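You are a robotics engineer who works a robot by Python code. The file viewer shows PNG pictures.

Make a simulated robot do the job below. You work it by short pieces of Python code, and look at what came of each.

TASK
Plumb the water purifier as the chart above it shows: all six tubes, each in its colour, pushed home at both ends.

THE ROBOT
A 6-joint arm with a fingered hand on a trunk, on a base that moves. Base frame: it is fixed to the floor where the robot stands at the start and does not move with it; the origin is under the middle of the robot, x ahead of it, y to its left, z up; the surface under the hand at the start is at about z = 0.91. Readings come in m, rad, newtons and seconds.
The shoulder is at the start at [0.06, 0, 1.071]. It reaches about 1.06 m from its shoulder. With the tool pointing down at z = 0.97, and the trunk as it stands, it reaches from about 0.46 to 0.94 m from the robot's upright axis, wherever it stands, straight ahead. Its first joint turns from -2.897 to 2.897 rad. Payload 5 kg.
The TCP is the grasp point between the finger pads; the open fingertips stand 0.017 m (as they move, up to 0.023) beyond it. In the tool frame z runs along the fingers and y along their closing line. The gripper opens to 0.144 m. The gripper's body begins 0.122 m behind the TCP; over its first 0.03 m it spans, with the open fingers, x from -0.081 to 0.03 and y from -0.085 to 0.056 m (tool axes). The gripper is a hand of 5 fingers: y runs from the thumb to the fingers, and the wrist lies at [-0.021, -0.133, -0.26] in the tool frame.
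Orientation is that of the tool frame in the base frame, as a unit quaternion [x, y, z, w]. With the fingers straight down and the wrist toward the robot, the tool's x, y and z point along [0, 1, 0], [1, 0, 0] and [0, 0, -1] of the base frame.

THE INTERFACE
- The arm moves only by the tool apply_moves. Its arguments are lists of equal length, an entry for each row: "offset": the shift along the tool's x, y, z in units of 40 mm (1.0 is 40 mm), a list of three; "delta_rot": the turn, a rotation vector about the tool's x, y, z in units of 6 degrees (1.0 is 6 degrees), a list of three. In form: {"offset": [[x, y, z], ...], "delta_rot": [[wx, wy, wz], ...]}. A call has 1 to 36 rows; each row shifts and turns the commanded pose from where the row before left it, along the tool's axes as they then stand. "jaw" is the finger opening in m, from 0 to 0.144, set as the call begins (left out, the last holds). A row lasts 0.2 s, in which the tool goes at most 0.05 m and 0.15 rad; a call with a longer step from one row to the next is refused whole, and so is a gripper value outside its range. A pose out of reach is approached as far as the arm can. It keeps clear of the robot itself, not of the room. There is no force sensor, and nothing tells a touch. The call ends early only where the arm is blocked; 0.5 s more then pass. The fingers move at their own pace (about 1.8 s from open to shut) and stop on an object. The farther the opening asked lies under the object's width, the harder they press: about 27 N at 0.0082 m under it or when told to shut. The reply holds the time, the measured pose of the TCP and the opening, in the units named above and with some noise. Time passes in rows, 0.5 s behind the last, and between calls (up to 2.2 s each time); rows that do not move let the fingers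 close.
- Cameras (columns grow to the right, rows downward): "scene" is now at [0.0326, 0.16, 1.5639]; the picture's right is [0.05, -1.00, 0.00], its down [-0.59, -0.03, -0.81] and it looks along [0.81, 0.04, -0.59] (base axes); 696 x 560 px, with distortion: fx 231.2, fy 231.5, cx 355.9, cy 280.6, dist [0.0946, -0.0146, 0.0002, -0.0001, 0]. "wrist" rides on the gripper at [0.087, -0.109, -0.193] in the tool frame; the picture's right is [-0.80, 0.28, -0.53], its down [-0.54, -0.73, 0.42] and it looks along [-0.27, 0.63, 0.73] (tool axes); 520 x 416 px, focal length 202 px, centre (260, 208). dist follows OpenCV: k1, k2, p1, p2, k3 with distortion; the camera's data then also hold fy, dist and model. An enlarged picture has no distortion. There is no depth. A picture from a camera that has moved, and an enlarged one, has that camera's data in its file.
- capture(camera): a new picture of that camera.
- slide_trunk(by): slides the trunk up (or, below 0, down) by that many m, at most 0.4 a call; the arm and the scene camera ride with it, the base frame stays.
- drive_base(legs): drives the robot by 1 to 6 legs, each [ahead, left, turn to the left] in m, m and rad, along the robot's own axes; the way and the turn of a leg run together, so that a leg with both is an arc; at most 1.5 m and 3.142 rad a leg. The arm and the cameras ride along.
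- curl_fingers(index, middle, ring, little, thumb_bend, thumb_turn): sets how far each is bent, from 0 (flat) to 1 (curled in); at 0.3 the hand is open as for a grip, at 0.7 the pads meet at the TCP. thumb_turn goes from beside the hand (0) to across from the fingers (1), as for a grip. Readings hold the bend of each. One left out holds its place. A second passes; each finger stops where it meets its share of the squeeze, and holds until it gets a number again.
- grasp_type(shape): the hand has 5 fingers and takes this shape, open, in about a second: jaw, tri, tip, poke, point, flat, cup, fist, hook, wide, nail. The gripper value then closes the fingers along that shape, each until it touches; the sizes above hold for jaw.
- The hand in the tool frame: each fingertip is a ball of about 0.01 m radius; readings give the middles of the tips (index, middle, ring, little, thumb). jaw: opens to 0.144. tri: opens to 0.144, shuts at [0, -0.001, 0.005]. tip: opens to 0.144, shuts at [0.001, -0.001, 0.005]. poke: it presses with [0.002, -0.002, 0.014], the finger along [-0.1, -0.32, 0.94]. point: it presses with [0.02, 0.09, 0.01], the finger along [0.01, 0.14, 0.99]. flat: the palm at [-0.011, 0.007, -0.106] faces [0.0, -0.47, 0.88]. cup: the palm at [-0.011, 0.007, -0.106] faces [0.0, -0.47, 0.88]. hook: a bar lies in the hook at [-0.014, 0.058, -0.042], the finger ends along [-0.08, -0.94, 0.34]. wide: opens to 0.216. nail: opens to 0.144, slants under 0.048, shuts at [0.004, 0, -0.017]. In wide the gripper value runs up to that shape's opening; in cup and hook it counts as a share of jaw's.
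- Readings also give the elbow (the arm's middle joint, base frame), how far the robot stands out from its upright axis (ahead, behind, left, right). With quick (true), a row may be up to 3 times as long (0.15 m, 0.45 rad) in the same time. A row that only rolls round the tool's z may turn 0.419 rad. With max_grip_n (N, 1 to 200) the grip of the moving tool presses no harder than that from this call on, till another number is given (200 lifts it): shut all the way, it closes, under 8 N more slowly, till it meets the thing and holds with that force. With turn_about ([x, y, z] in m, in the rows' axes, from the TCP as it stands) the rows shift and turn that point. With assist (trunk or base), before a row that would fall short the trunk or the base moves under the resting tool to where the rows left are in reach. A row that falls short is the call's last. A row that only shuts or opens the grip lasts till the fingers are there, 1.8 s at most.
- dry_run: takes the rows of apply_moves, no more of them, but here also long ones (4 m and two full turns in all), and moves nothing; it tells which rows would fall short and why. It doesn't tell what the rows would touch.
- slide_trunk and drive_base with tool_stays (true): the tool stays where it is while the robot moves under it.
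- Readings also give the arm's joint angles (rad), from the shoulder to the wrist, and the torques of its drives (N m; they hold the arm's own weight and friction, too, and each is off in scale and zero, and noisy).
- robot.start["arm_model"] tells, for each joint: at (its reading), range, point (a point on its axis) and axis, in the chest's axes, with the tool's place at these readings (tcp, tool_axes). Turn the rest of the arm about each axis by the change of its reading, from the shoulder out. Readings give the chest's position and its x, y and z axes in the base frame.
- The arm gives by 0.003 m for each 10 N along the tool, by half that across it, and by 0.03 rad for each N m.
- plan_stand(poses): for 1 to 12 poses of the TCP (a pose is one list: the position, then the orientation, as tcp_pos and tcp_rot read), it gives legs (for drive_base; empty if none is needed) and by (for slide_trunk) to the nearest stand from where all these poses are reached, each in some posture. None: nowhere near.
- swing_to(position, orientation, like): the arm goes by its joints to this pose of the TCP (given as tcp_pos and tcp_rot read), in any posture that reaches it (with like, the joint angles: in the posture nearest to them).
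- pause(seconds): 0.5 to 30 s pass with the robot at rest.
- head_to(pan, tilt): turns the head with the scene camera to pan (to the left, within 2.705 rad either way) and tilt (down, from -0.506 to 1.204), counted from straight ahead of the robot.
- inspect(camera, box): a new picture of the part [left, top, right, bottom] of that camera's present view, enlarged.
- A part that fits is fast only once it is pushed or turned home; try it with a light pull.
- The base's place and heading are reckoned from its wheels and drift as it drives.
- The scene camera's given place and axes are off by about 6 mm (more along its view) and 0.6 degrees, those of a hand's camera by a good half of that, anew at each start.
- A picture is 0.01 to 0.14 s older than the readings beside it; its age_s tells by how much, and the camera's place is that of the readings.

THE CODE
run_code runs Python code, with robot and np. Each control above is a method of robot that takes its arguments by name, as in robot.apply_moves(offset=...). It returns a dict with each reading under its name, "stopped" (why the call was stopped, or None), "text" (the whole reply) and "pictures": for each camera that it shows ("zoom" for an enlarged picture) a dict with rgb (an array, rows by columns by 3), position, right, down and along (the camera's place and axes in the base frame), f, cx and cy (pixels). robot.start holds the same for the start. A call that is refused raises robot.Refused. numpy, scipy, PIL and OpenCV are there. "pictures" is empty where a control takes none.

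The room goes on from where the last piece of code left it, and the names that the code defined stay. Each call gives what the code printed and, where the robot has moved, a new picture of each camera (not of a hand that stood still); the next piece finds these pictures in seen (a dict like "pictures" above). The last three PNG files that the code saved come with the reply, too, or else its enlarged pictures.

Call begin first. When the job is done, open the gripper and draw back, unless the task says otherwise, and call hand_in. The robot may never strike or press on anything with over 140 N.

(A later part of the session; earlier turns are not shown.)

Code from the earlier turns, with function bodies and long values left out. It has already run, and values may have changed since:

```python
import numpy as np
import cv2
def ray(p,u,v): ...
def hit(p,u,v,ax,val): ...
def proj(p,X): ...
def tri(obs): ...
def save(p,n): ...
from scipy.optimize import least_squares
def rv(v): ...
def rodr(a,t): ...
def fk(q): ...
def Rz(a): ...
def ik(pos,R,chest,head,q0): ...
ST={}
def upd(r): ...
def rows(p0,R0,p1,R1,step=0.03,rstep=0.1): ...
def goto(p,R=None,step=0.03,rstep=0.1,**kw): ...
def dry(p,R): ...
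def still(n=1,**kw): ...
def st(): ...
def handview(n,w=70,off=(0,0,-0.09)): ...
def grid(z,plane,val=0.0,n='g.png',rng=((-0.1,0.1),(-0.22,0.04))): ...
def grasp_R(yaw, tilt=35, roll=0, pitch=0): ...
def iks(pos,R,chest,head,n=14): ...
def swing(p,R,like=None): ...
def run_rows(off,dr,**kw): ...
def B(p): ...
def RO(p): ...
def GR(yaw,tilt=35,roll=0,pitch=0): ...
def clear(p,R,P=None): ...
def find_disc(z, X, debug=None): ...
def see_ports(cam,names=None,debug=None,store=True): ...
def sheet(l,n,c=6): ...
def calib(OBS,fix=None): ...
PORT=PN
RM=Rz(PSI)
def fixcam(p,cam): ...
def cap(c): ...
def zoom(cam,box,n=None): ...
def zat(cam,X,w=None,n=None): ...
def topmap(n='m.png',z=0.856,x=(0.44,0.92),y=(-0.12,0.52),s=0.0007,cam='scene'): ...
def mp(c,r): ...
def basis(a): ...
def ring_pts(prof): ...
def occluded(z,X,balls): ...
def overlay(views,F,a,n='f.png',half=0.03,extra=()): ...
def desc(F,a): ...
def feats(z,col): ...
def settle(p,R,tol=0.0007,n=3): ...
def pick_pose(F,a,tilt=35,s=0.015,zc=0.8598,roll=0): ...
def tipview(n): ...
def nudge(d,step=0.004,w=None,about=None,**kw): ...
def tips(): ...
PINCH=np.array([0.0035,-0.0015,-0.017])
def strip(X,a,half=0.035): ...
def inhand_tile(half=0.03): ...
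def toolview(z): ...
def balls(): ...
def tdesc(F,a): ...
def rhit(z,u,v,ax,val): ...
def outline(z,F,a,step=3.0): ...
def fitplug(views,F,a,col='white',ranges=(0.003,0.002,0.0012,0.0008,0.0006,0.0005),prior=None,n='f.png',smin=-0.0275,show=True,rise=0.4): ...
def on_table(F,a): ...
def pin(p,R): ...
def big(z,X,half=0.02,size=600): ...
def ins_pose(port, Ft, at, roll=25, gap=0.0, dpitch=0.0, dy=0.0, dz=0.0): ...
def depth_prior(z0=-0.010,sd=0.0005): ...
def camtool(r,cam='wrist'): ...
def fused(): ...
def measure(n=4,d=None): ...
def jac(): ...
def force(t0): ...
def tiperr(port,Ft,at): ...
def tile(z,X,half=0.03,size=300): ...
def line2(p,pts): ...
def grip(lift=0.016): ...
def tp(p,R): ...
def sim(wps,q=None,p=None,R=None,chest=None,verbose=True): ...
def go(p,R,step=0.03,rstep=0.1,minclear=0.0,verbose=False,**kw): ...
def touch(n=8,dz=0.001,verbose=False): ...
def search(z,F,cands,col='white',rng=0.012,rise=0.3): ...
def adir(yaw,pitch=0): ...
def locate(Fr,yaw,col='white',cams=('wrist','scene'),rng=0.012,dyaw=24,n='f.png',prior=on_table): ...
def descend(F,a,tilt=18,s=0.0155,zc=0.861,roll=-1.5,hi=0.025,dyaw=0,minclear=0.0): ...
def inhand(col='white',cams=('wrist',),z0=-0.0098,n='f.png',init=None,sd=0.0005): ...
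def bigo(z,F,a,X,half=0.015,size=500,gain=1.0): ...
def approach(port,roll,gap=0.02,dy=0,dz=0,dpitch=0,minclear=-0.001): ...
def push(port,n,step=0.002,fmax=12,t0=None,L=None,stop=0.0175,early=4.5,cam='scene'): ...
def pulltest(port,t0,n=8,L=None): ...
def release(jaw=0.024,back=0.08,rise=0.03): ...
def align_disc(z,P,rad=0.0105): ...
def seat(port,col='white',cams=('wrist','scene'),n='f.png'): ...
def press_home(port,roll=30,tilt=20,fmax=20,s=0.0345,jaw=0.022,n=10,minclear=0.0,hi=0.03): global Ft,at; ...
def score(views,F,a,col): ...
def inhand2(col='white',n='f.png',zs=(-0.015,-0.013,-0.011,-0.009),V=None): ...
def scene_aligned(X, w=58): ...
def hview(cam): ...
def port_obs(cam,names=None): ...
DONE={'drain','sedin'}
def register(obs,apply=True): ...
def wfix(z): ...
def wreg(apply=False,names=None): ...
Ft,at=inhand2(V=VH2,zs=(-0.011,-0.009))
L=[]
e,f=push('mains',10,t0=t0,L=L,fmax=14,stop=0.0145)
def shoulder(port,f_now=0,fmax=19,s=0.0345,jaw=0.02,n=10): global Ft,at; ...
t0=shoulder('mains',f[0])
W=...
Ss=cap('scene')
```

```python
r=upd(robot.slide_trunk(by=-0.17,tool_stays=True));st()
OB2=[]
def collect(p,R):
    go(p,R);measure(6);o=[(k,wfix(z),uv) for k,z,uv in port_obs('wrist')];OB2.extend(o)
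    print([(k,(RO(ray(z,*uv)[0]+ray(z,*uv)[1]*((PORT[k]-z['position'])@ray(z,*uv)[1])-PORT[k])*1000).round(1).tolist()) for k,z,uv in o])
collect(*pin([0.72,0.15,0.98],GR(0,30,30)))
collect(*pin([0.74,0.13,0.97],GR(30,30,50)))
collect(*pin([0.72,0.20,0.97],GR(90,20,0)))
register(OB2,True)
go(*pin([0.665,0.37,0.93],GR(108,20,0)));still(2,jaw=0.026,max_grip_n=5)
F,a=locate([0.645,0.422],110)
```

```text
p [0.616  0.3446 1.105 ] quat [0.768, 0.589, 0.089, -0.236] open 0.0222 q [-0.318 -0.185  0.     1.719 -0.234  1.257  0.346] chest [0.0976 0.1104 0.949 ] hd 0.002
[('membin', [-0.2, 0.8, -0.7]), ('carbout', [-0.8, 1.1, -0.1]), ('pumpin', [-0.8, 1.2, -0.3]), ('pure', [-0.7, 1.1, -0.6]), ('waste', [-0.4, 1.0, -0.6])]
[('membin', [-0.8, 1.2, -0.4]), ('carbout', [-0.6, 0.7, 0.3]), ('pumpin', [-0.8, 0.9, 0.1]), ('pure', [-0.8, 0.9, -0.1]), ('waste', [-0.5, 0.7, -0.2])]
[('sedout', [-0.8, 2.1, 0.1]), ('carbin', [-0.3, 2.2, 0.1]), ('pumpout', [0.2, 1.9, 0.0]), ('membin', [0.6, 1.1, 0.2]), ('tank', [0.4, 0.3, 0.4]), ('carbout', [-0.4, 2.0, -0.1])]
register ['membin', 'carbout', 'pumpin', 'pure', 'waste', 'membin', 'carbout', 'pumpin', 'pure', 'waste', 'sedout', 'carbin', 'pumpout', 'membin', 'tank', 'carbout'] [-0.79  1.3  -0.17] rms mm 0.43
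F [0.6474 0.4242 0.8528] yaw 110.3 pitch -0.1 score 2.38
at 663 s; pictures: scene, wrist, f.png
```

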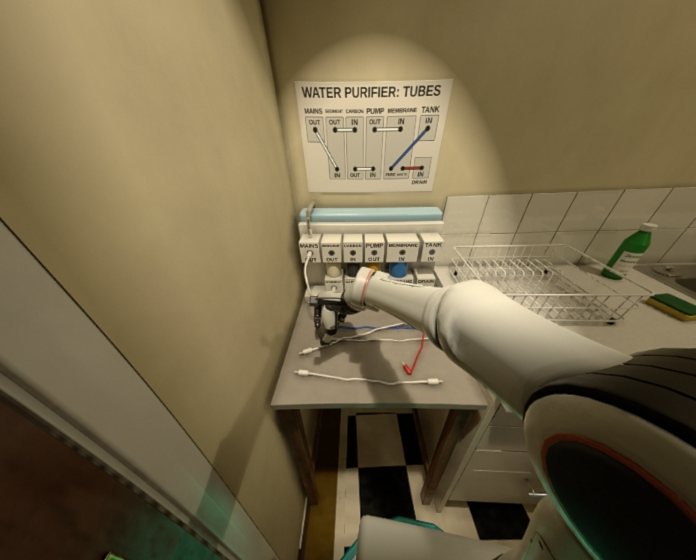

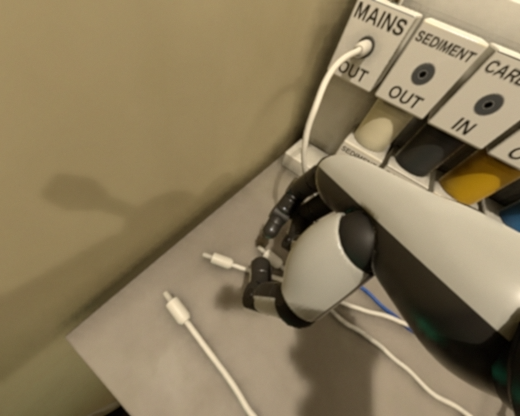

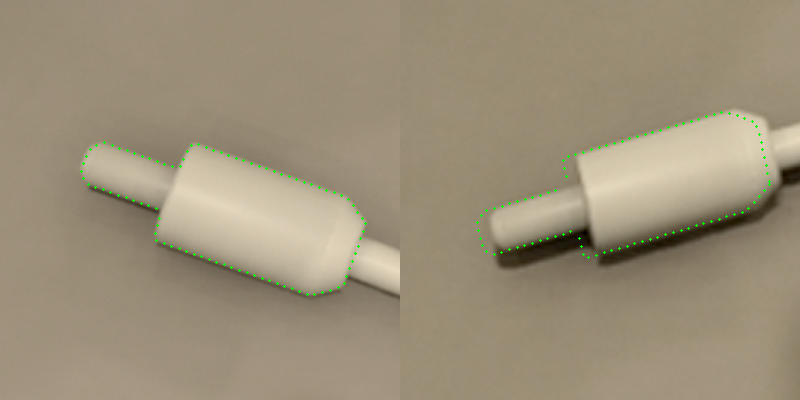

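```python
def fitplug(views,F,a,col='white',ranges=(0.003,0.002,0.0012,0.0008,0.0006,0.0005),prior=None,n='f.png',smin=-0.0275,show=True,rise=0.4):
    F=np.array(F,float);a=np.array(a,float);a/=np.linalg.norm(a);F0,a0=F.copy(),a.copy()
    ims=[feats(z,col) for z in views]
    for rg in ranges:
        data=[];e1,e2=basis(a);M=np.array([a,e1,e2])
        for z,im in zip(views,ims):
            sc=z['f']/((F-z['position'])@z['along']);L,N,tag=outline(z,F,a,max(1.5,sc*0.0005));k=(L[:,0]>smin)&((tag<3)|(rg<0.0015));L,N,tag=L[k],N[k],tag[k]
            if 'balls' in z: k=~occluded(z,F+L@M,z['balls']);L,N,tag=L[k],N[k],tag[k]
            if len(L)==0: continue
            u=proj(z,F+L@M);ts=np.arange(-rg*sc-1,rg*sc+1.01,0.25)
            g=(u[:,None]+N[:,None]*ts[None,:,None]).astype(np.float32)
            pr=cv2.remap(im,g[...,0],g[...,1],cv2.INTER_CUBIC,borderMode=cv2.BORDER_REPLICATE)
            pr=np.where(tag[:,None]==0,pr[...,0],pr[...,1])
            gr=np.zeros(pr.shape[:2]);gr[:,2:-2]=pr[:,:-4]-pr[:,4:]
            wr=np.array([rise*(col=='white'),rise,1.0*(col=='white'),1.0])[tag]
            gr=np.maximum(gr,-gr*wr[:,None])
            j=(gr*np.exp(-0.5*(ts/(rg*sc*1.2))**2)).argmax(1);w=np.clip(gr[np.arange(len(j)),j]/3,0,1)**2
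            data.append((z,L,N,u+N*ts[j][:,None],w,sc))
        def res(x):
            Rr=rv(x[3]*e1+x[4]*e2);out=[]
            for z,L,N,tg,w,sc in data:
                r=((proj(z,F+x[:3]+L@M@Rr.T)-tg)*N).sum(1)/sc/0.0003;out.append(np.sign(r)*np.sqrt(np.log1p(r*r))*w)
            out.append((F+x[:3]-F0)/0.004);out.append((Rr@a-a0)/0.2)
            if prior: out.append(prior(F+x[:3],Rr@a))
            return np.concatenate(out)
        s=least_squares(res,np.zeros(5),x_scale=[1e-3]*3+[0.05]*2,diff_step=None);F=F+s.x[:3];a=rv(s.x[3]*e1+s.x[4]*e2)@a
    if show: overlay(views,F,a,n)
    return F,a
def locate(Fr,yaw,col='white',cams=('wrist',),rng=0.012,dyaw=24,n='f.png',prior=on_table):
    F=B([Fr[0],Fr[1],Fr[2] if len(Fr)>2 else 0.8565]);measure(2,[0,0,0.0015]);V=[wfix(zat(c,F)) if c=='wrist' else zat(c,F) for c in cams]
    s,a,u=search(V[0],F,[adir(yaw+d) for d in np.arange(-dyaw,dyaw+1,4)],col,rng);F=hit(V[0],u[0],u[1],2,F[2])
    F,a=fitplug(V,F,a,col,ranges=(0.0015,0.0012,0.0008,0.0006),prior=prior,n=n);print(desc(F,a),'score %.2f'%s);return F,a
F,a=locate([0.645,0.422],110,n='g.png')
descend(F,a,tilt=18,s=0.0155)
okg=grip(0.012)
if okg:
    still(4,jaw=0.0,max_grip_n=22)
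    for w in [pin([0.655,0.395,0.92],GR(108,20,0)),pin([0.69,0.33,1.05],GR(105,35,0)),pin([0.72,0.24,1.16],GR(100,48,5)),pin([0.725,0.21,1.235],GR(95,55,10))]: go(*w,step=0.012,rstep=0.05,verbose=True)
    Ft,at=inhand()
```

```text
F [0.6445 0.4218 0.8564] yaw 110.4 pitch -0.0 score 2.38
q [-0.58  0.06  0.    2.1   0.53  0.39 -0.45] err 0.000 dq 0.10 min|q6| 0.39 margin 0.47 [(0.026, 'table', 'tIP'), (0.052, 'wall', 'iDIP')]
q [-0.58  0.09  0.    2.12  0.65  0.34 -0.54] err 0.000 dq 0.15 min|q6| 0.34 margin 0.45 [(0.005, 'table', 'tIP'), (0.052, 'wall', 'iDIP')]
touch 3 [0.6499 0.4066 0.8618] [ 0.9  2.  -4.4] 0.0008
shut 0.0075 [ 0.0046  0.0121 -0.0146] [ 0.0025 -0.0181 -0.0177]
lifted 0.0074 [ 0.0046  0.0121 -0.0146] [ 0.0037 -0.0197 -0.018 ]
q [-0.54  0.02  0.    2.05  0.42  0.5  -0.35] err 0.000 dq 0.09 min|q6| 0.43 margin 0.48 [(0.037, 'table', 'tIP'), (0.059, 'wall', 'iDIP')]
q [-0.26 -0.03  0.    1.86  0.58  0.95 -0.61] err 0.000 dq 0.09 min|q6| 0.59 margin 0.54 [(0.079, 'wall', 'iDIP'), (0.086, 'table', 'tIP')]
q [-0.01  0.05  0.    1.58  0.52  1.39 -0.6 ] err 0.000 dq 0.09 min|q6| 1.05 margin 0.76 [(0.104, 'blocks', 'lMCP'), (0.154, 'wall', 'iDIP')]
q [ 0.07  0.08  0.    1.39  0.46  1.58 -0.42] err 0.000 dq 0.07 min|q6| 1.45 margin 1.04 [(0.118, 'blocks', 'lMCP'), (0.177, 'plate', 'lMCP')]
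tool F [ 0.0182 -0.0025 -0.0065] a [ 0.9753 -0.0329  0.2185] tilt 12.6 side -1.9 pivot [ 0.004  -0.002  -0.0097] open 0.0048 [ 0.0056  0.0103 -0.0152] [ 0.0046 -0.0163 -0.0184]
at 689 s; pictures: scene, wrist, g.png, a.png, f.png
```

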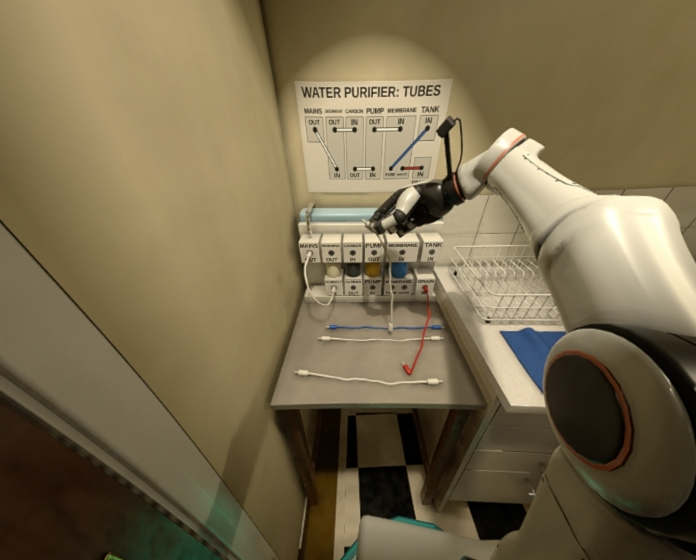

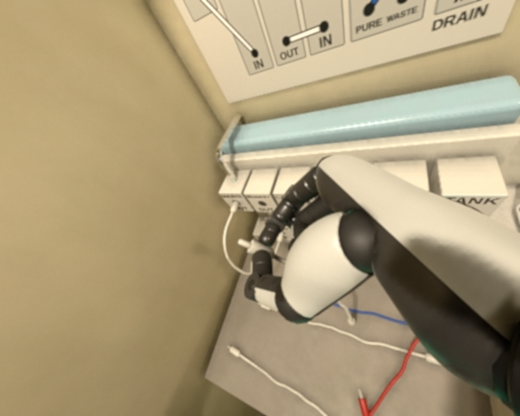

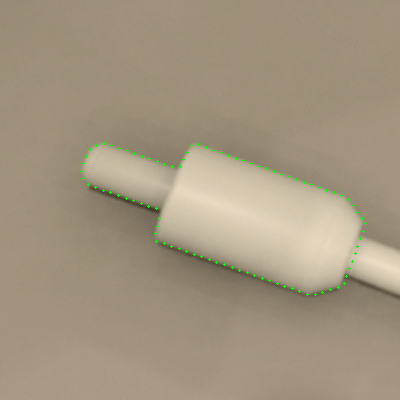

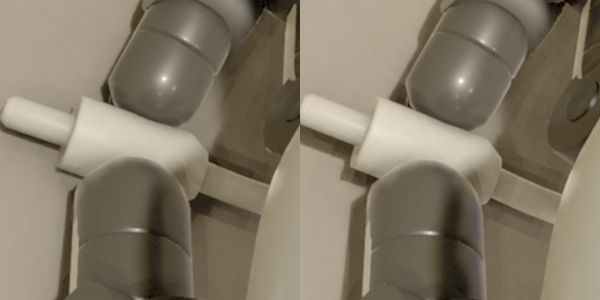

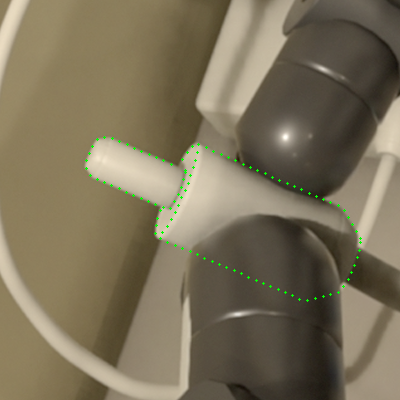

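```python
W=[pin([0.62,0.22,1.235],GR(50,48,22)),pin([0.535,0.22,1.235],GR(0,42,33))]
for w in W: go(*w,step=0.012,rstep=0.05,verbose=True)
still(6);zat('scene',B([0.5,0.22,0.9]),w=100,n='a.png');Ft,at=inhand(init=(Ft,at))
```

```text
q [-0.24 -0.45  0.    1.79 -0.16  1.25  0.86] err 0.000 dq 0.19 min|q6| 1.23 margin 0.78 [(0.161, 'blocks', 'lPIP'), (0.209, 'plate', 'iPIP')]
q [-0.84 -0.51  0.    1.76 -1.11  1.89  2.02] err 0.000 dq 0.17 min|q6| 1.27 margin 0.74 [(0.183, 'wall', 'j6'), (0.266, 'blocks', 'iDIP')]
tool F [ 0.0178 -0.0029 -0.0067] a [ 0.9794 -0.0337  0.1992] tilt 11.5 side -1.9 pivot [ 0.004  -0.0024 -0.0095] open 0.0048 [ 0.0056  0.0103 -0.0152] [ 0.0036 -0.0167 -0.0174]
at 702 s; pictures: scene, wrist, a.png, f.png
```

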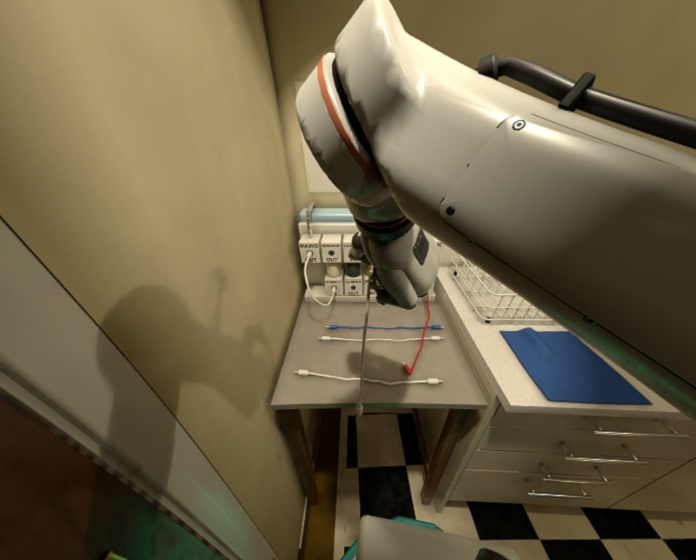

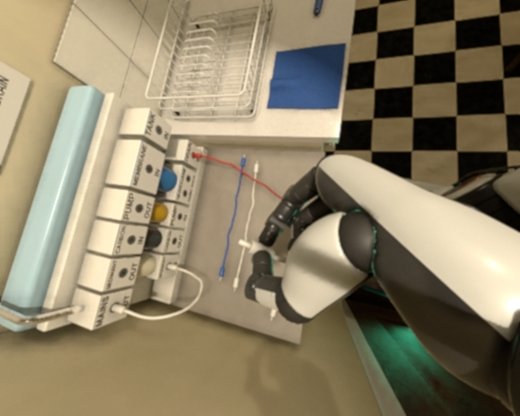

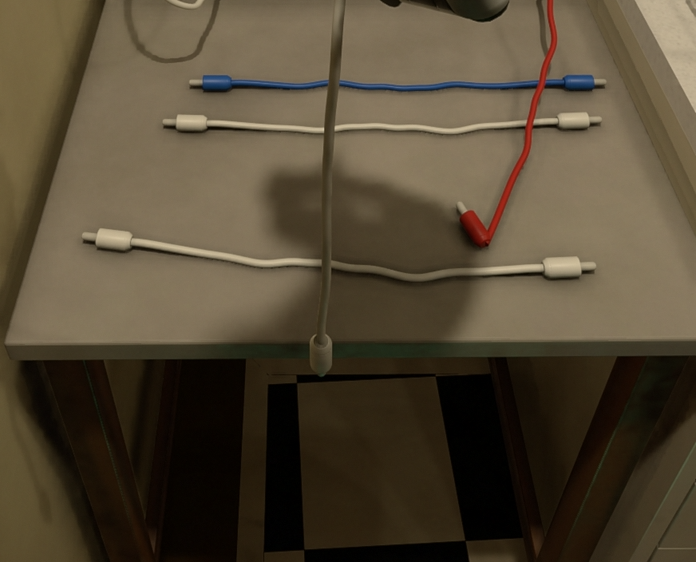

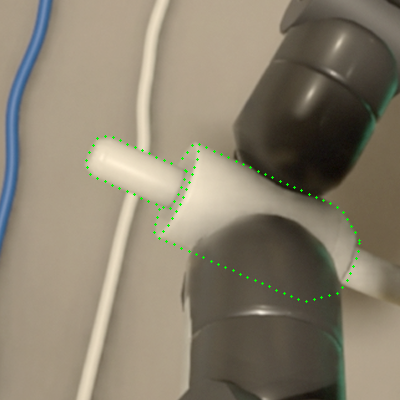

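```python
W=[pin([0.535,0.215,1.165],GR(0,42,33)),pin([0.65,0.205,1.11],GR(0,35,33)),pin([0.73,0.195,1.02],GR(0,25,33)),pin([0.785,0.19,0.95],GR(0,17,35))]
for w in W: go(*w,step=0.01,rstep=0.05)
Ft,at=inhand(init=(Ft,at));ROLL=35
def standoff(port,roll,col='white',gap=0.07,zs=(-0.012,-0.010,-0.008),two=True):
    global Ft,at
    go(*ins_pose(port,Ft,at,roll,gap=gap),step=0.008,rstep=0.04,verbose=True);measure(4)
    V=[hview('wrist'),hview('scene')]
    F1,a1=inhand(col,init=(Ft,at),sd=0.0004,n='g.png')
    Ft,at=inhand2(col,V=V,zs=zs) if two else (F1,a1)
    print(tiperr(port,Ft,at),'wrist only',tiperr(port,F1,a1));ST['w1']=(F1,a1)
    sheet(bigo(V[0],Ft,at,Ft,0.03,gain=1.2)+bigo(V[1],Ft,at,Ft,0.03,gain=1.2),'a.png',2)
    sim([ins_pose(port,Ft,at,roll,gap=0.0)])
standoff('pumpin',ROLL)
```

```text
tool F [ 0.0183 -0.0032 -0.0073] a [ 0.9842 -0.0618  0.1661] tilt 9.6 side -3.5 pivot [ 0.004  -0.0023 -0.0098] open 0.005 [ 0.0056  0.0103 -0.0152] [ 0.0036 -0.0167 -0.0174]
q [-0.27  0.4   0.    1.41 -0.49  1.48  1.44] err 0.000 dq 0.11 min|q6| 1.37 margin 1.05 [(0.028, 'blocks', 'cam'), (0.051, 'table', 'iDIP')]
scene shift px [[1.5, 0.2], [1.5, 0.3]]
tool F [ 0.0179 -0.003  -0.0071] a [ 0.9809 -0.059   0.1852] tilt 10.7 side -3.4 pivot [ 0.004  -0.0022 -0.0097] open 0.0043 [ 0.0048  0.0107 -0.0152] [ 0.0036 -0.0167 -0.0174]
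[2.31 2.84] tool F [ 0.018  -0.0032 -0.0072] a [ 0.9827 -0.0432  0.18  ] tilt 10.4 side -2.5 pivot [ 0.004  -0.0026 -0.0098]
[2.48 2.65] tool F [ 0.0176 -0.0027 -0.0064] a [ 0.9818 -0.0532  0.1822] tilt 10.5 side -3.1 pivot [ 0.004  -0.0019 -0.0089]
[2.32 2.81] tool F [ 0.0179 -0.0031 -0.007 ] a [ 0.9819 -0.0422  0.1845] tilt 10.6 side -2.4 pivot [ 0.004  -0.0025 -0.0096]
open 0.0043 [ 0.0048  0.0107 -0.0152] [ 0.0036 -0.0167 -0.0174]
(array([-0.0584, -0.0011,  0.    ]), array([-0.214 , -1.1854])) wrist only (array([-0.0584, -0.001 , -0.0002]), array([ 0.7045, -0.9146]))
q [-0.26  0.6   0.    1.11 -0.53  1.57  1.38] err 0.000 dq 0.12 min|q6| 1.50 margin 1.07 [(0.001, 'blocks', 'tbase'), (0.015, 'plate', 'cam')]
at 721 s; pictures: scene, wrist, g.png, f.png, a.png
```

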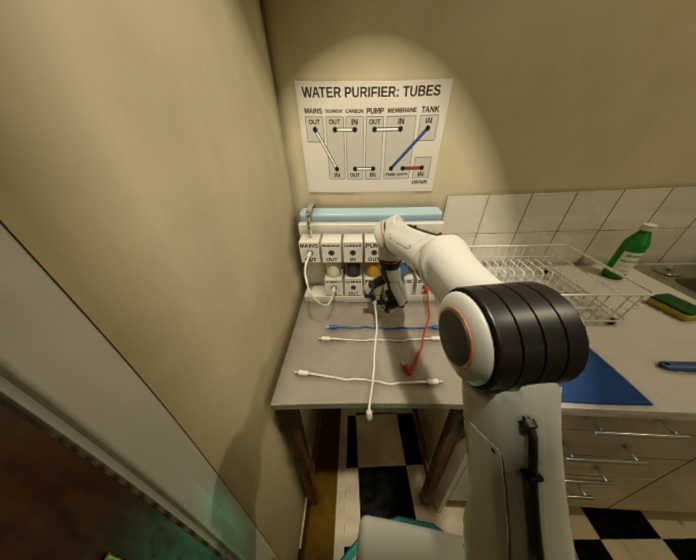

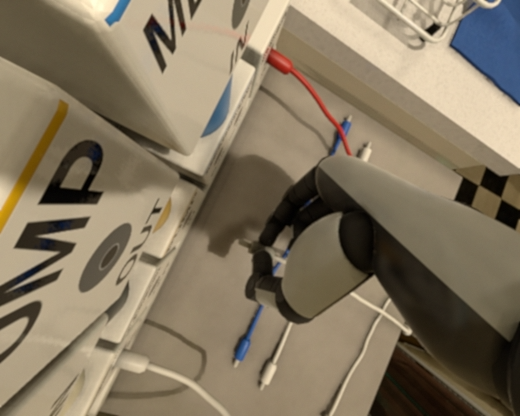

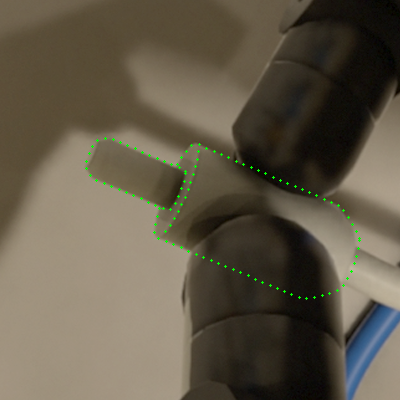

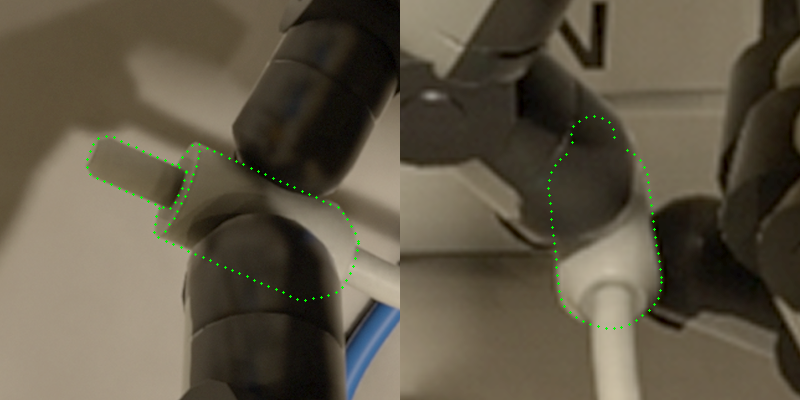

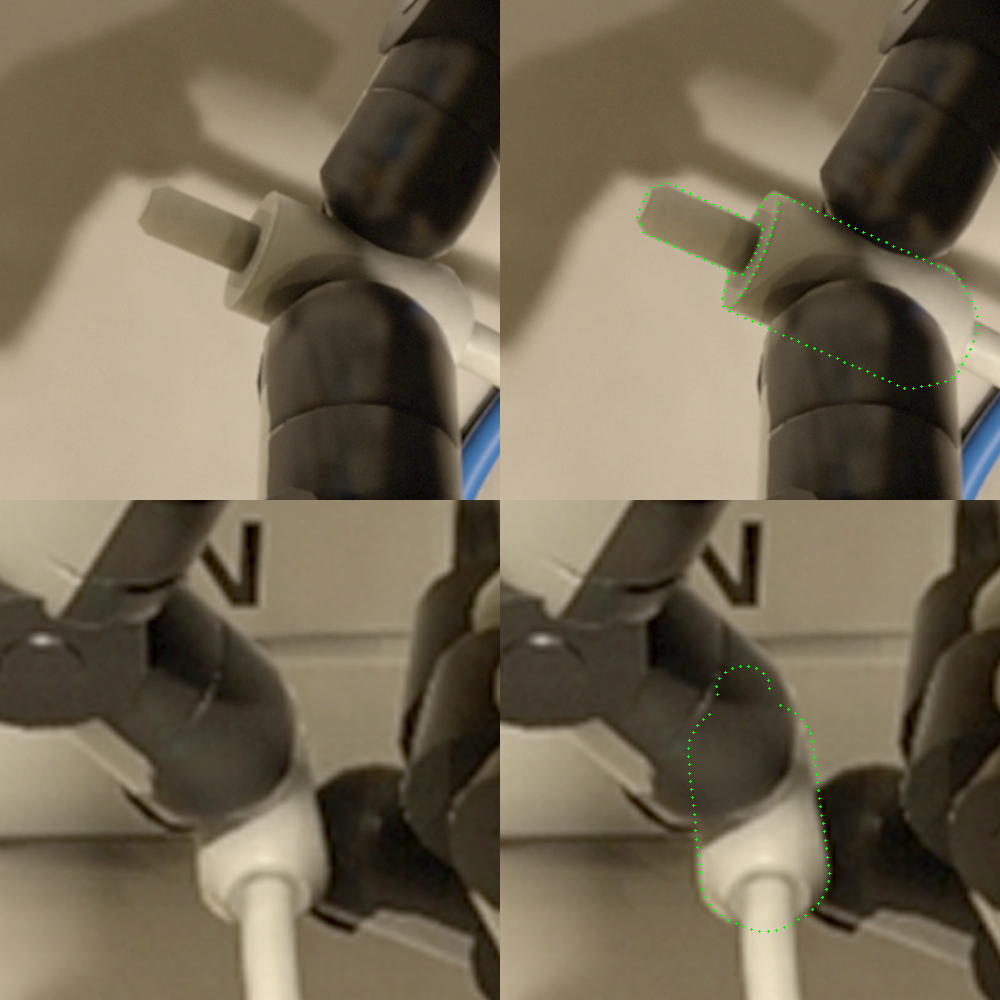

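```python
t0=approach('pumpin',38,dpitch=-1.5)
L=[];e,f=push('pumpin',11,t0=t0,L=L,fmax=13,stop=0.0145);sheet(L,'a.png',4)
```

```text
before [-6.2  0.6  0.4] [-0.   1.4]
0 tip mm [-0.2 -0.6  1. ] F [-0.   0.  -0.2] 0.0044 [ 0.0048  0.0107 -0.0152] [ 0.0036 -0.0167 -0.0174]
1 tip mm [ 1.2 -0.7 -0.7] F [-0.1 -0.2 -0. ] 0.0044 [ 0.0048  0.0107 -0.0152] [ 0.0036 -0.0167 -0.0174]
2 tip mm [ 2.3 -0.2  0.4] F [ 1.2 -0.8 -0. ] 0.0044 [ 0.0048  0.0107 -0.0152] [ 0.0036 -0.0167 -0.0174]
3 tip mm [ 4.7 -0.2 -0.3] F [ 1.3 -0.4  0.9] 0.0042 [ 0.005   0.0111 -0.0146] [ 0.0046 -0.0171 -0.0182]
4 tip mm [ 6.7 -1.1  0.5] F [ 2.4 -0.4  0.5] 0.0037 [ 0.005   0.0111 -0.0146] [ 0.0031 -0.0163 -0.0183]
5 tip mm [ 7.2 -0.5 -0. ] F [ 3.4 -0.6  0.3] 0.0037 [ 0.005   0.0111 -0.0146] [ 0.0031 -0.0163 -0.0183]
6 tip mm [ 9.6 -0.7  1.4] F [ 6.8 -0.5  0.4] 0.0037 [ 0.005   0.0111 -0.0146] [ 0.0031 -0.0163 -0.0183]
7 tip mm [10.8 -0.6  0.6] F [ 9.9 -0.6  0.7] 0.0037 [ 0.005   0.0111 -0.0146] [ 0.0023 -0.0165 -0.0177]
8 tip mm [12.5 -0.2  0.5] F [11.5  0.8  1.7] 0.0037 [ 0.005   0.0111 -0.0146] [ 0.0023 -0.0165 -0.0177]
9 tip mm [14.  -1.   0.8] F [ 9.2 -0.2  1.4] 0.0035 [ 0.005   0.0111 -0.0146] [ 0.0023 -0.0165 -0.0177]
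10 tip mm [15.6 -1.1  1.5] F [ 9.6 -0.2  1.4] 0.0037 [ 0.005   0.0111 -0.0146] [ 0.0023 -0.0165 -0.0177]
at 738 s; pictures: scene, wrist, a.png
```

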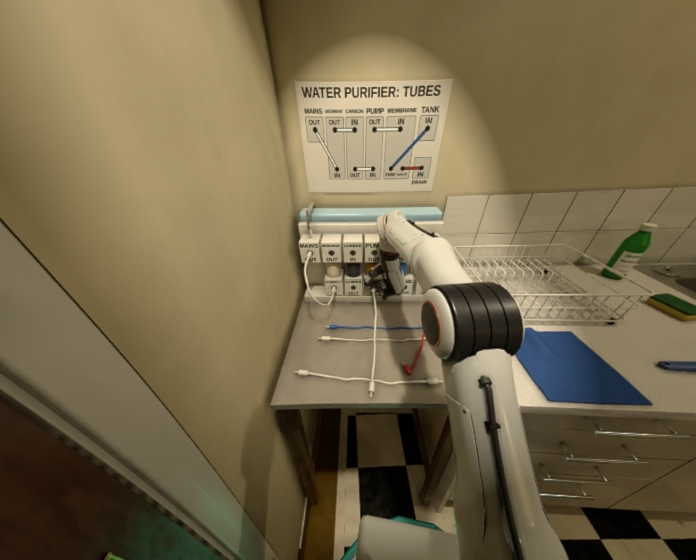

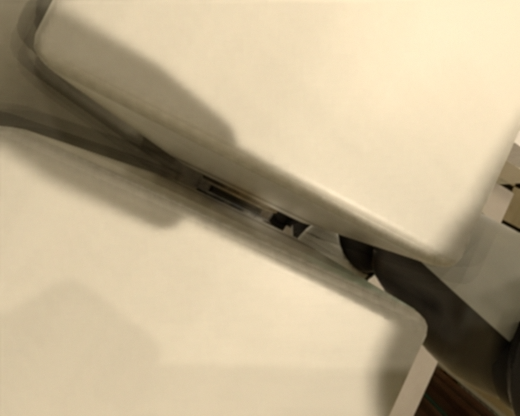

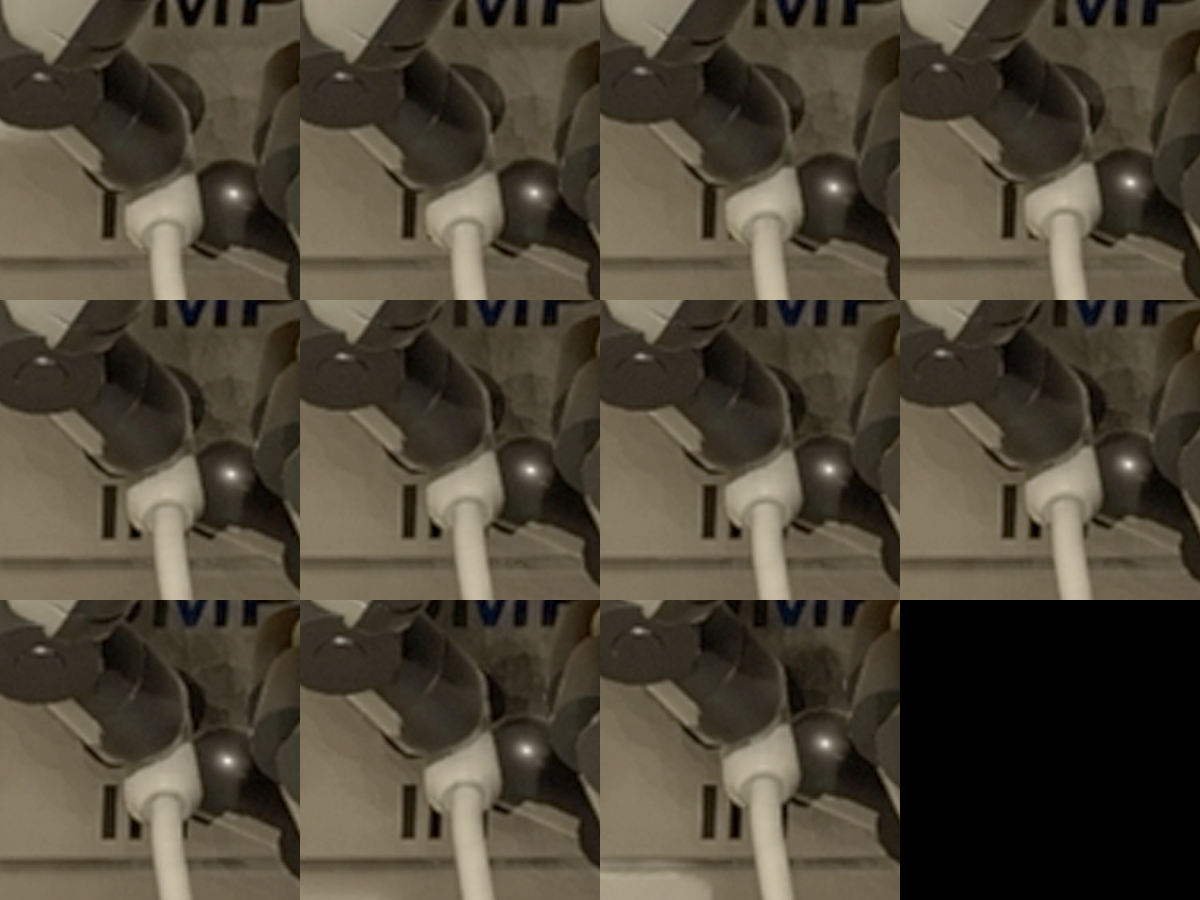

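```python
t0=shoulder('pumpin',f[0]);release();DONE.add('pumpin')
go(*pin([0.77,0.07,1.0],GR(0,20,30)))
t0=press_home('drain',roll=25,tilt=18,fmax=19,jaw=0.021);nudge(B([-0.002,0,0]));release()
go(*pin([0.75,0.10,1.01],GR(15,30,30)));still(2)
seat('pumpin');seat('drain','red',n='g.png',cams=('wrist',))
```

```text
open 0.021 [ 0.004   0.0207 -0.016 ] [ 0.0021 -0.0211 -0.0179]
shut 0.0 [ 0.0048  0.0086 -0.0145] [ 0.0043 -0.0126 -0.0171] [0.4 0.4 1.9]
0 tip mm [12.2  0.7  1.2] F [ 3.4 -0.4  1.4] 0.0 [ 0.005   0.0074 -0.0159] [ 0.0045 -0.0116 -0.0179]
1 tip mm [12.1  1.1  0.8] F [ 6.2 -0.1  2.4] 0.0 [ 0.0047  0.0086 -0.0163] [ 0.0045 -0.0116 -0.0179]
2 tip mm [12.5  1.4 -0.1] F [9.9 0.1 2.1] 0.0 [ 0.0047  0.0086 -0.0163] [ 0.0029 -0.0121 -0.0176]
3 tip mm [12.6  0.7  0. ] F [12.5  0.2  2.3] 0.0 [ 0.0047  0.0086 -0.0163] [ 0.0029 -0.0121 -0.0176]
4 tip mm [13.   0.7  0. ] F [14.7  0.2  2.5] 0.0 [ 0.0047  0.0086 -0.0163] [ 0.0029 -0.0121 -0.0176]
5 tip mm [13.4 -0.1 -0.3] F [18.3  0.7  2.2] 0.0 [ 0.0055  0.0091 -0.0159] [ 0.0029 -0.0121 -0.0176]
6 tip mm [13.8 -0.3 -0.3] F [19.9  0.3  2.8] 0.0 [ 0.0055  0.0091 -0.0159] [ 0.0029 -0.0121 -0.0176]
unloaded [ 4.9 -0.6  1.6]
released 0.0248 [ 0.0028  0.0231 -0.0146] [ 0.0031 -0.0236 -0.017 ]
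q [ 0.01  0.37  0.    1.42 -0.56  1.26  1.31] err 0.000 dq 0.05 min|q6| 1.26 margin 0.97 [(0.018, 'rack', 'iMCP'), (0.033, 'counter', 'iPIP')]
shut 0.0002 [ 0.0054  0.0089 -0.0148] [ 0.0032 -0.0138 -0.0176] [0.7 0.5 0.6]
0 tip mm [11.9 -0.5 -0.6] F [4.8 0.3 0.8] 0.0003 [ 0.0054  0.0089 -0.0148] [ 0.0032 -0.0138 -0.0176]
1 tip mm [12.8  0.1 -0.7] F [7.5 0.1 0.8] 0.0002 [ 0.0054  0.0089 -0.0148] [ 0.0032 -0.0138 -0.0176]
2 tip mm [12.7 -0.5 -0.2] F [9.5 0.4 0.6] 0.0003 [ 0.0054  0.0089 -0.0148] [ 0.002  -0.0126 -0.018 ]
3 tip mm [13.6 -1.3 -0.6] F [10.7 -0.   0. ] 0.0003 [ 0.0051  0.0103 -0.0149] [ 0.0016 -0.0136 -0.0181]
4 tip mm [14.3 -1.6 -0.8] F [12.2  0.1  1.3] 0.0004 [ 0.0051  0.0103 -0.0149] [ 0.0016 -0.0136 -0.0181]
5 tip mm [15.3 -2.7  0.7] F [14.4  0.3  1.2] 0.0004 [ 0.0051  0.0103 -0.0149] [-0.0004 -0.0141 -0.0181]
6 tip mm [15.6 -2.7  0.8] F [16.2  1.1  1.1] 0.0005 [ 0.0051  0.0103 -0.0149] [-0.0004 -0.0141 -0.0181]
7 tip mm [16.6 -2.3 -0.1] F [18.6  0.7  1.1] 0.0007 [ 0.0051  0.0103 -0.0149] [-0.0009 -0.0143 -0.0174]
8 tip mm [17.8 -2.4  0.3] F [20.1  1.3  1.6] 0.0008 [ 0.0051  0.0103 -0.0149] [-0.0022 -0.0141 -0.0181]
[8.7 1.7 1.3]
released 0.0244 [ 0.0034  0.0233 -0.0151] [ 0.0025 -0.0228 -0.0175]
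pumpin gap mm {'wrist': np.float64(0.5), 'scene': np.float64(0.7)}
drain gap mm {'wrist': np.float64(0.8)}
at 786 s; pictures: scene, wrist, a.png, f.png, g.png
```

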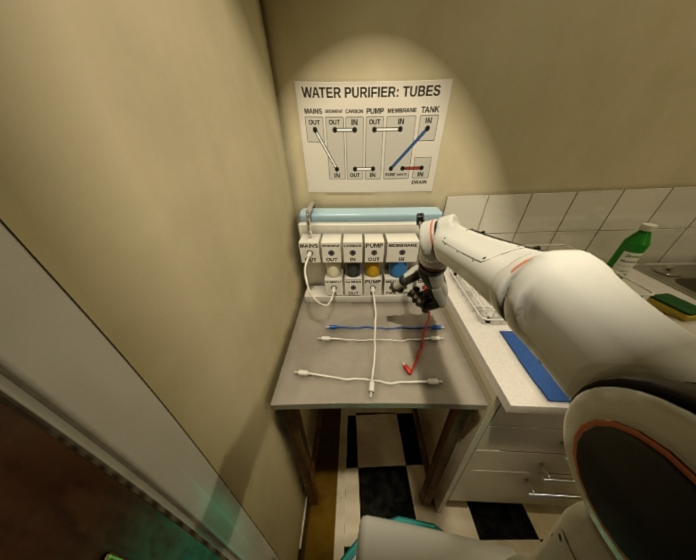

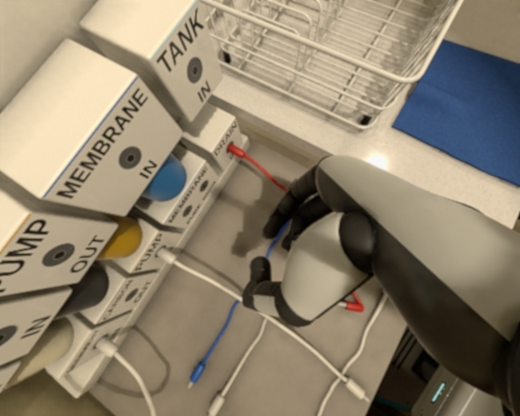

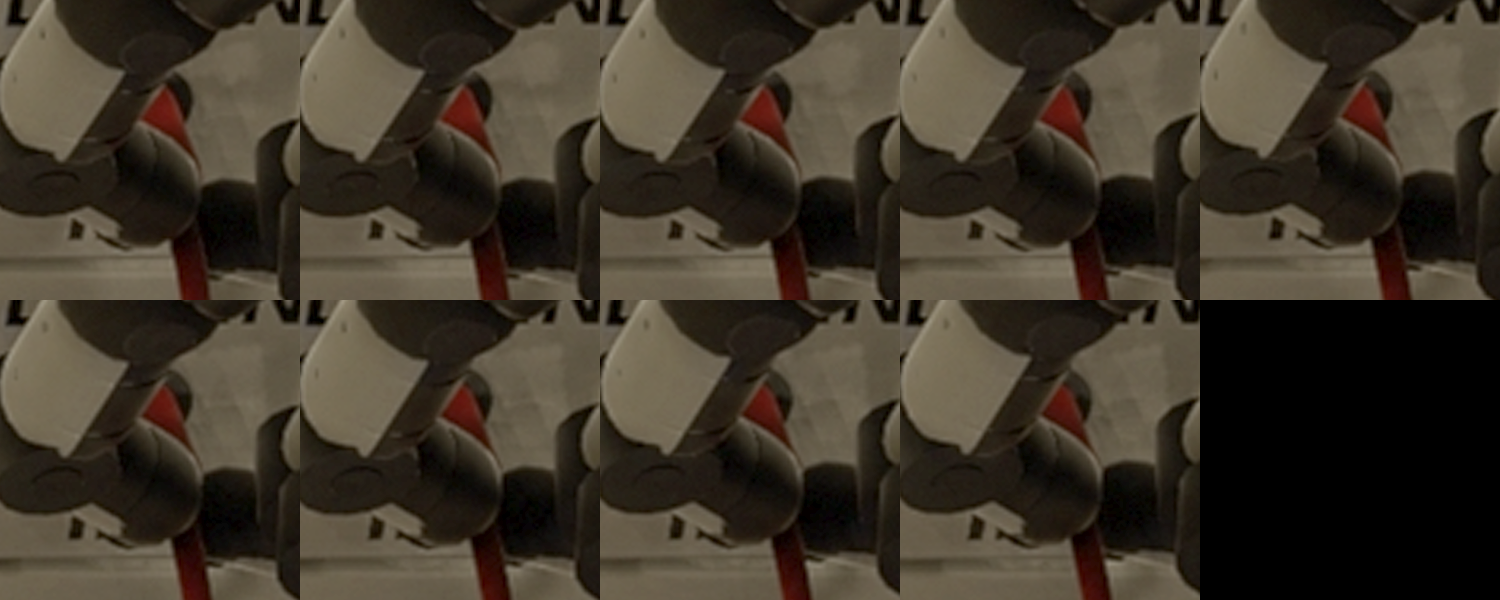

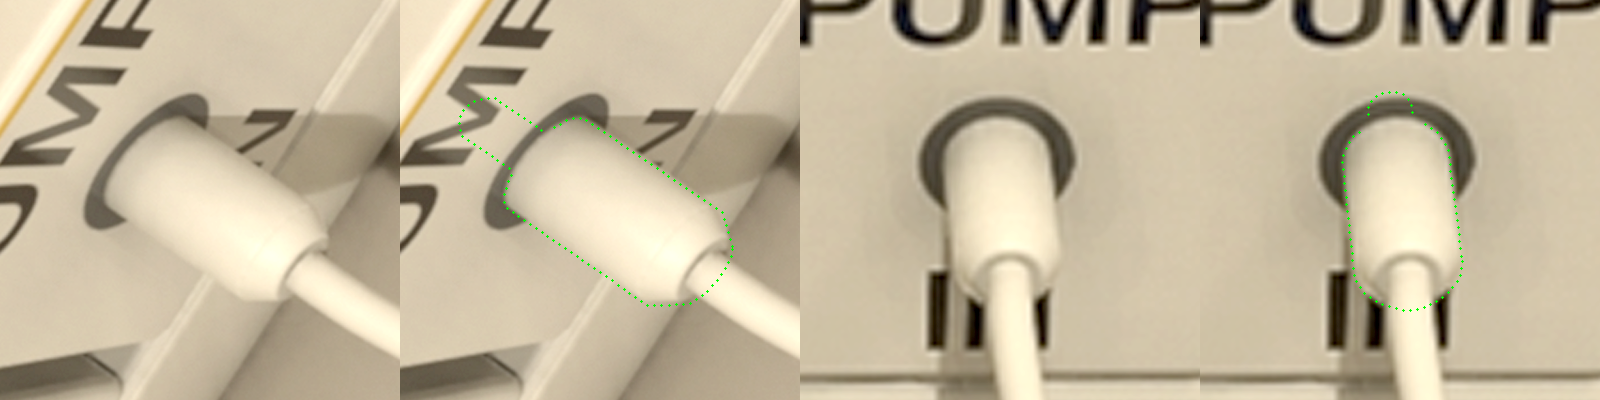

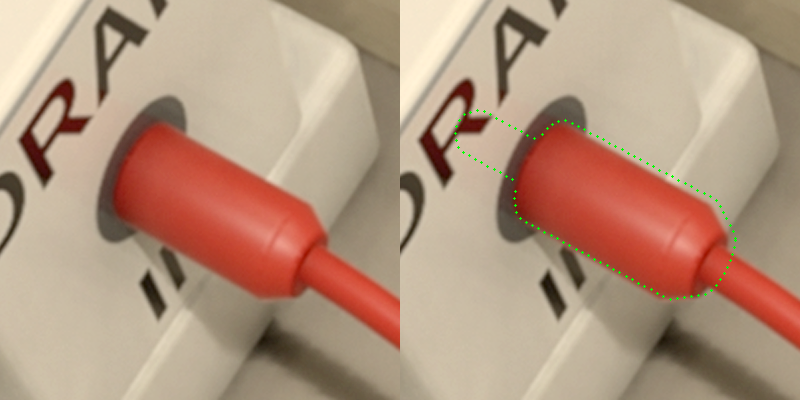

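```python
go(*pin([0.69,0.20,1.03],GR(70,25,10)));go(*pin([0.70,0.29,0.97],GR(90,20,-1.5)));still(1,jaw=0.023,max_grip_n=5)
F,a=locate([0.75,0.351],90,'blue')
Za=zat('scene',B([0.79,0.36,0.93]),w=58,n='a.png');Zb=wfix(zat('wrist',B([0.79,0.36,0.95]),w=110,n='b.png'))
```

```text
F [0.7514 0.3507 0.8564] yaw 89.6 pitch 0.0 score 2.41
at 793 s; pictures: scene, wrist, f.png, a.png, b.png
```

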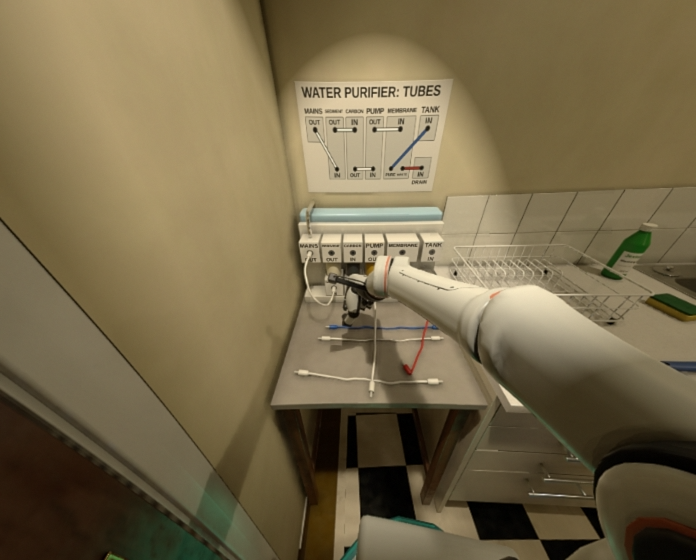

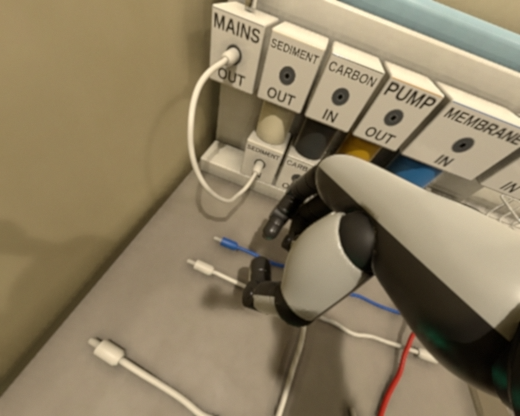

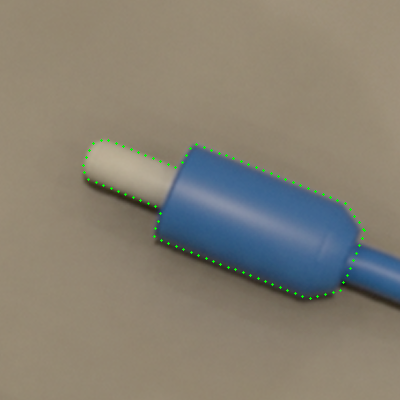

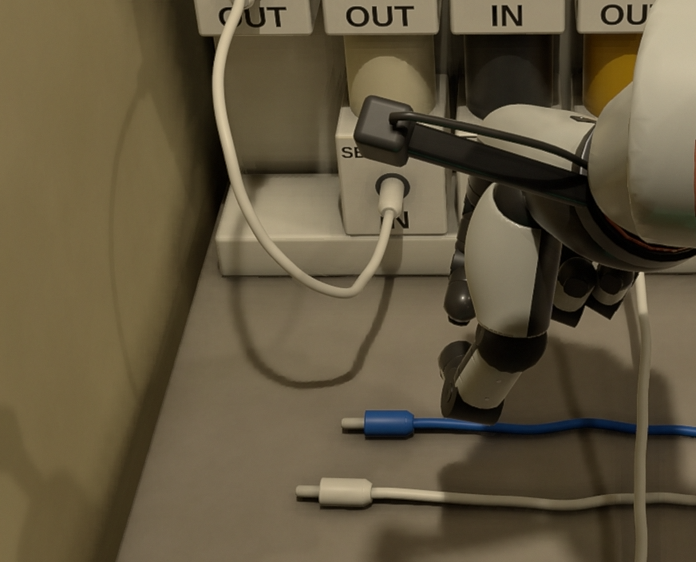

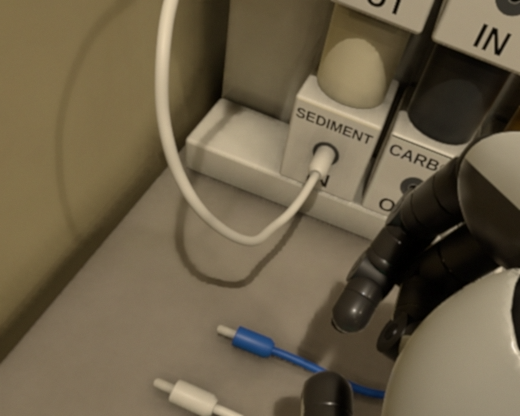

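```python
R=GR(89.6,19,-1.5);c=F-0.0165*a;c[2]=0.861;pg=c-R@PINCH
go(pg+B([-0.01,-0.024,0.08]),R,verbose=True);go(pg+B([0,-0.024,0.03]),R,step=0.012);measure(2,[0,0,0.0015]);go(pg+B([0,-0.02,0.012]),R,step=0.008);go(pg+B([0,0,0.006]),R,step=0.006)
touch(8,verbose=True)
zat('scene',B([0.76,0.34,0.89]),w=58,n='b.png');
```

```text
q [-0.42  0.06  0.    1.95  0.08  0.46  0.12] err 0.000 dq 0.08 min|q6| 0.46 margin 0.56 [(0.081, 'table', 'tIP'), (0.086, 'blocks', 'iPIP')]
touch 0 [0.7509 0.3344 0.8664] [ 0.8  0.6 -1.2] 0.0
touch 1 [0.7506 0.3343 0.865 ] [ 0.5  0.6 -1.2] 0.0
touch 2 [0.7507 0.334  0.8645] [ 0.4  0.6 -0.4] 0.0
touch 3 [0.7513 0.3337 0.8628] [ 0.6  0.3 -1.4] 0.0
touch 4 [0.7508 0.3351 0.8622] [ 0.4  0.8 -0.7] 0.0
touch 5 [0.7516 0.3339 0.8629] [ 0.3  0.3 -1.7] 0.0
touch 6 [0.7515 0.3337 0.862 ] [ 2.4  0.5 -5.6] 0.0021
at 808 s; pictures: scene, wrist, b.png
```

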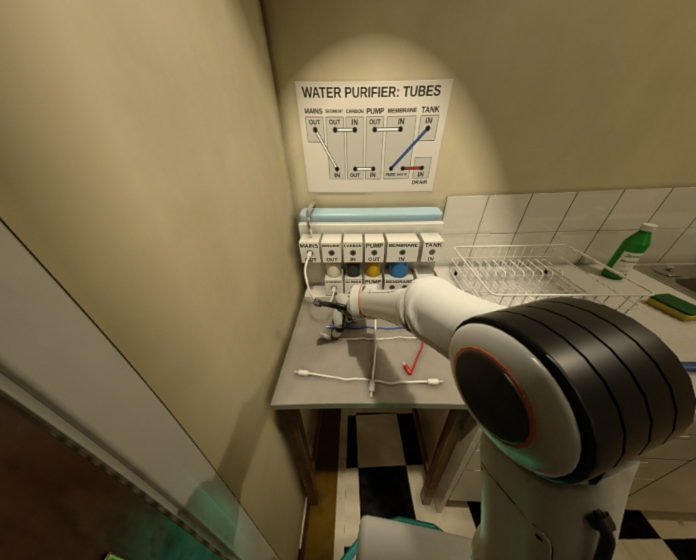

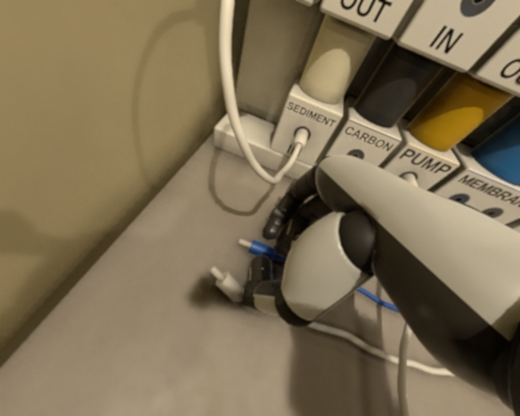

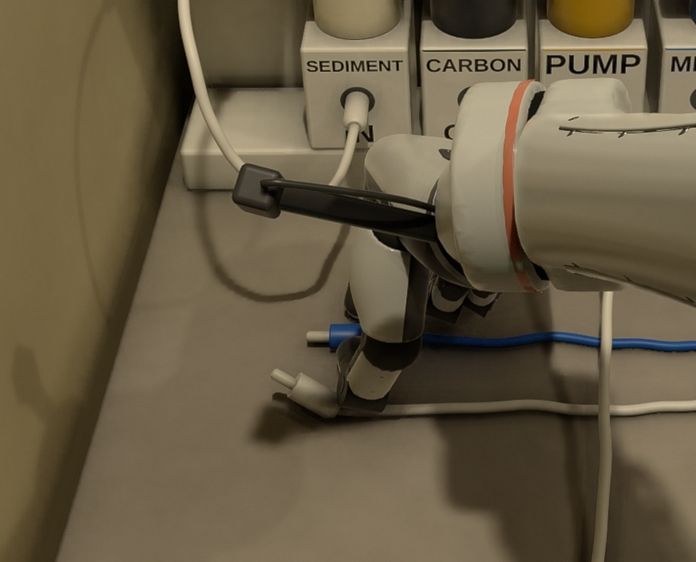

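```python
okg=grip(0.016)
if okg:
    still(1,jaw=0.0,max_grip_n=10)
    W=[pin([0.735,0.325,0.895],GR(92,19,0)),pin([0.66,0.335,0.90],GR(108,19,0)),pin([0.625,0.37,0.89],GR(110,19,0)),pin([0.625,0.37,0.865],GR(110,19,0))]
    for w in W: go(*w,step=0.01,rstep=0.05)
    r=still(2,jaw=0.026,max_grip_n=5);nudge([0,0,0.05],step=0.012)
    go(*pin([0.60,0.25,1.02],GR(90,25,0)));go(*pin([0.58,-0.02,1.12],GR(80,35,10)));topmap()
```

```text
shut 0.0088 [ 0.0053  0.0129 -0.0158] [ 0.0029 -0.0173 -0.018 ]
lifted 0.0087 [ 0.0053  0.0129 -0.0158] [ 0.0029 -0.0173 -0.018 ]
at 828 s; pictures: scene, wrist, a.png, m.png
```

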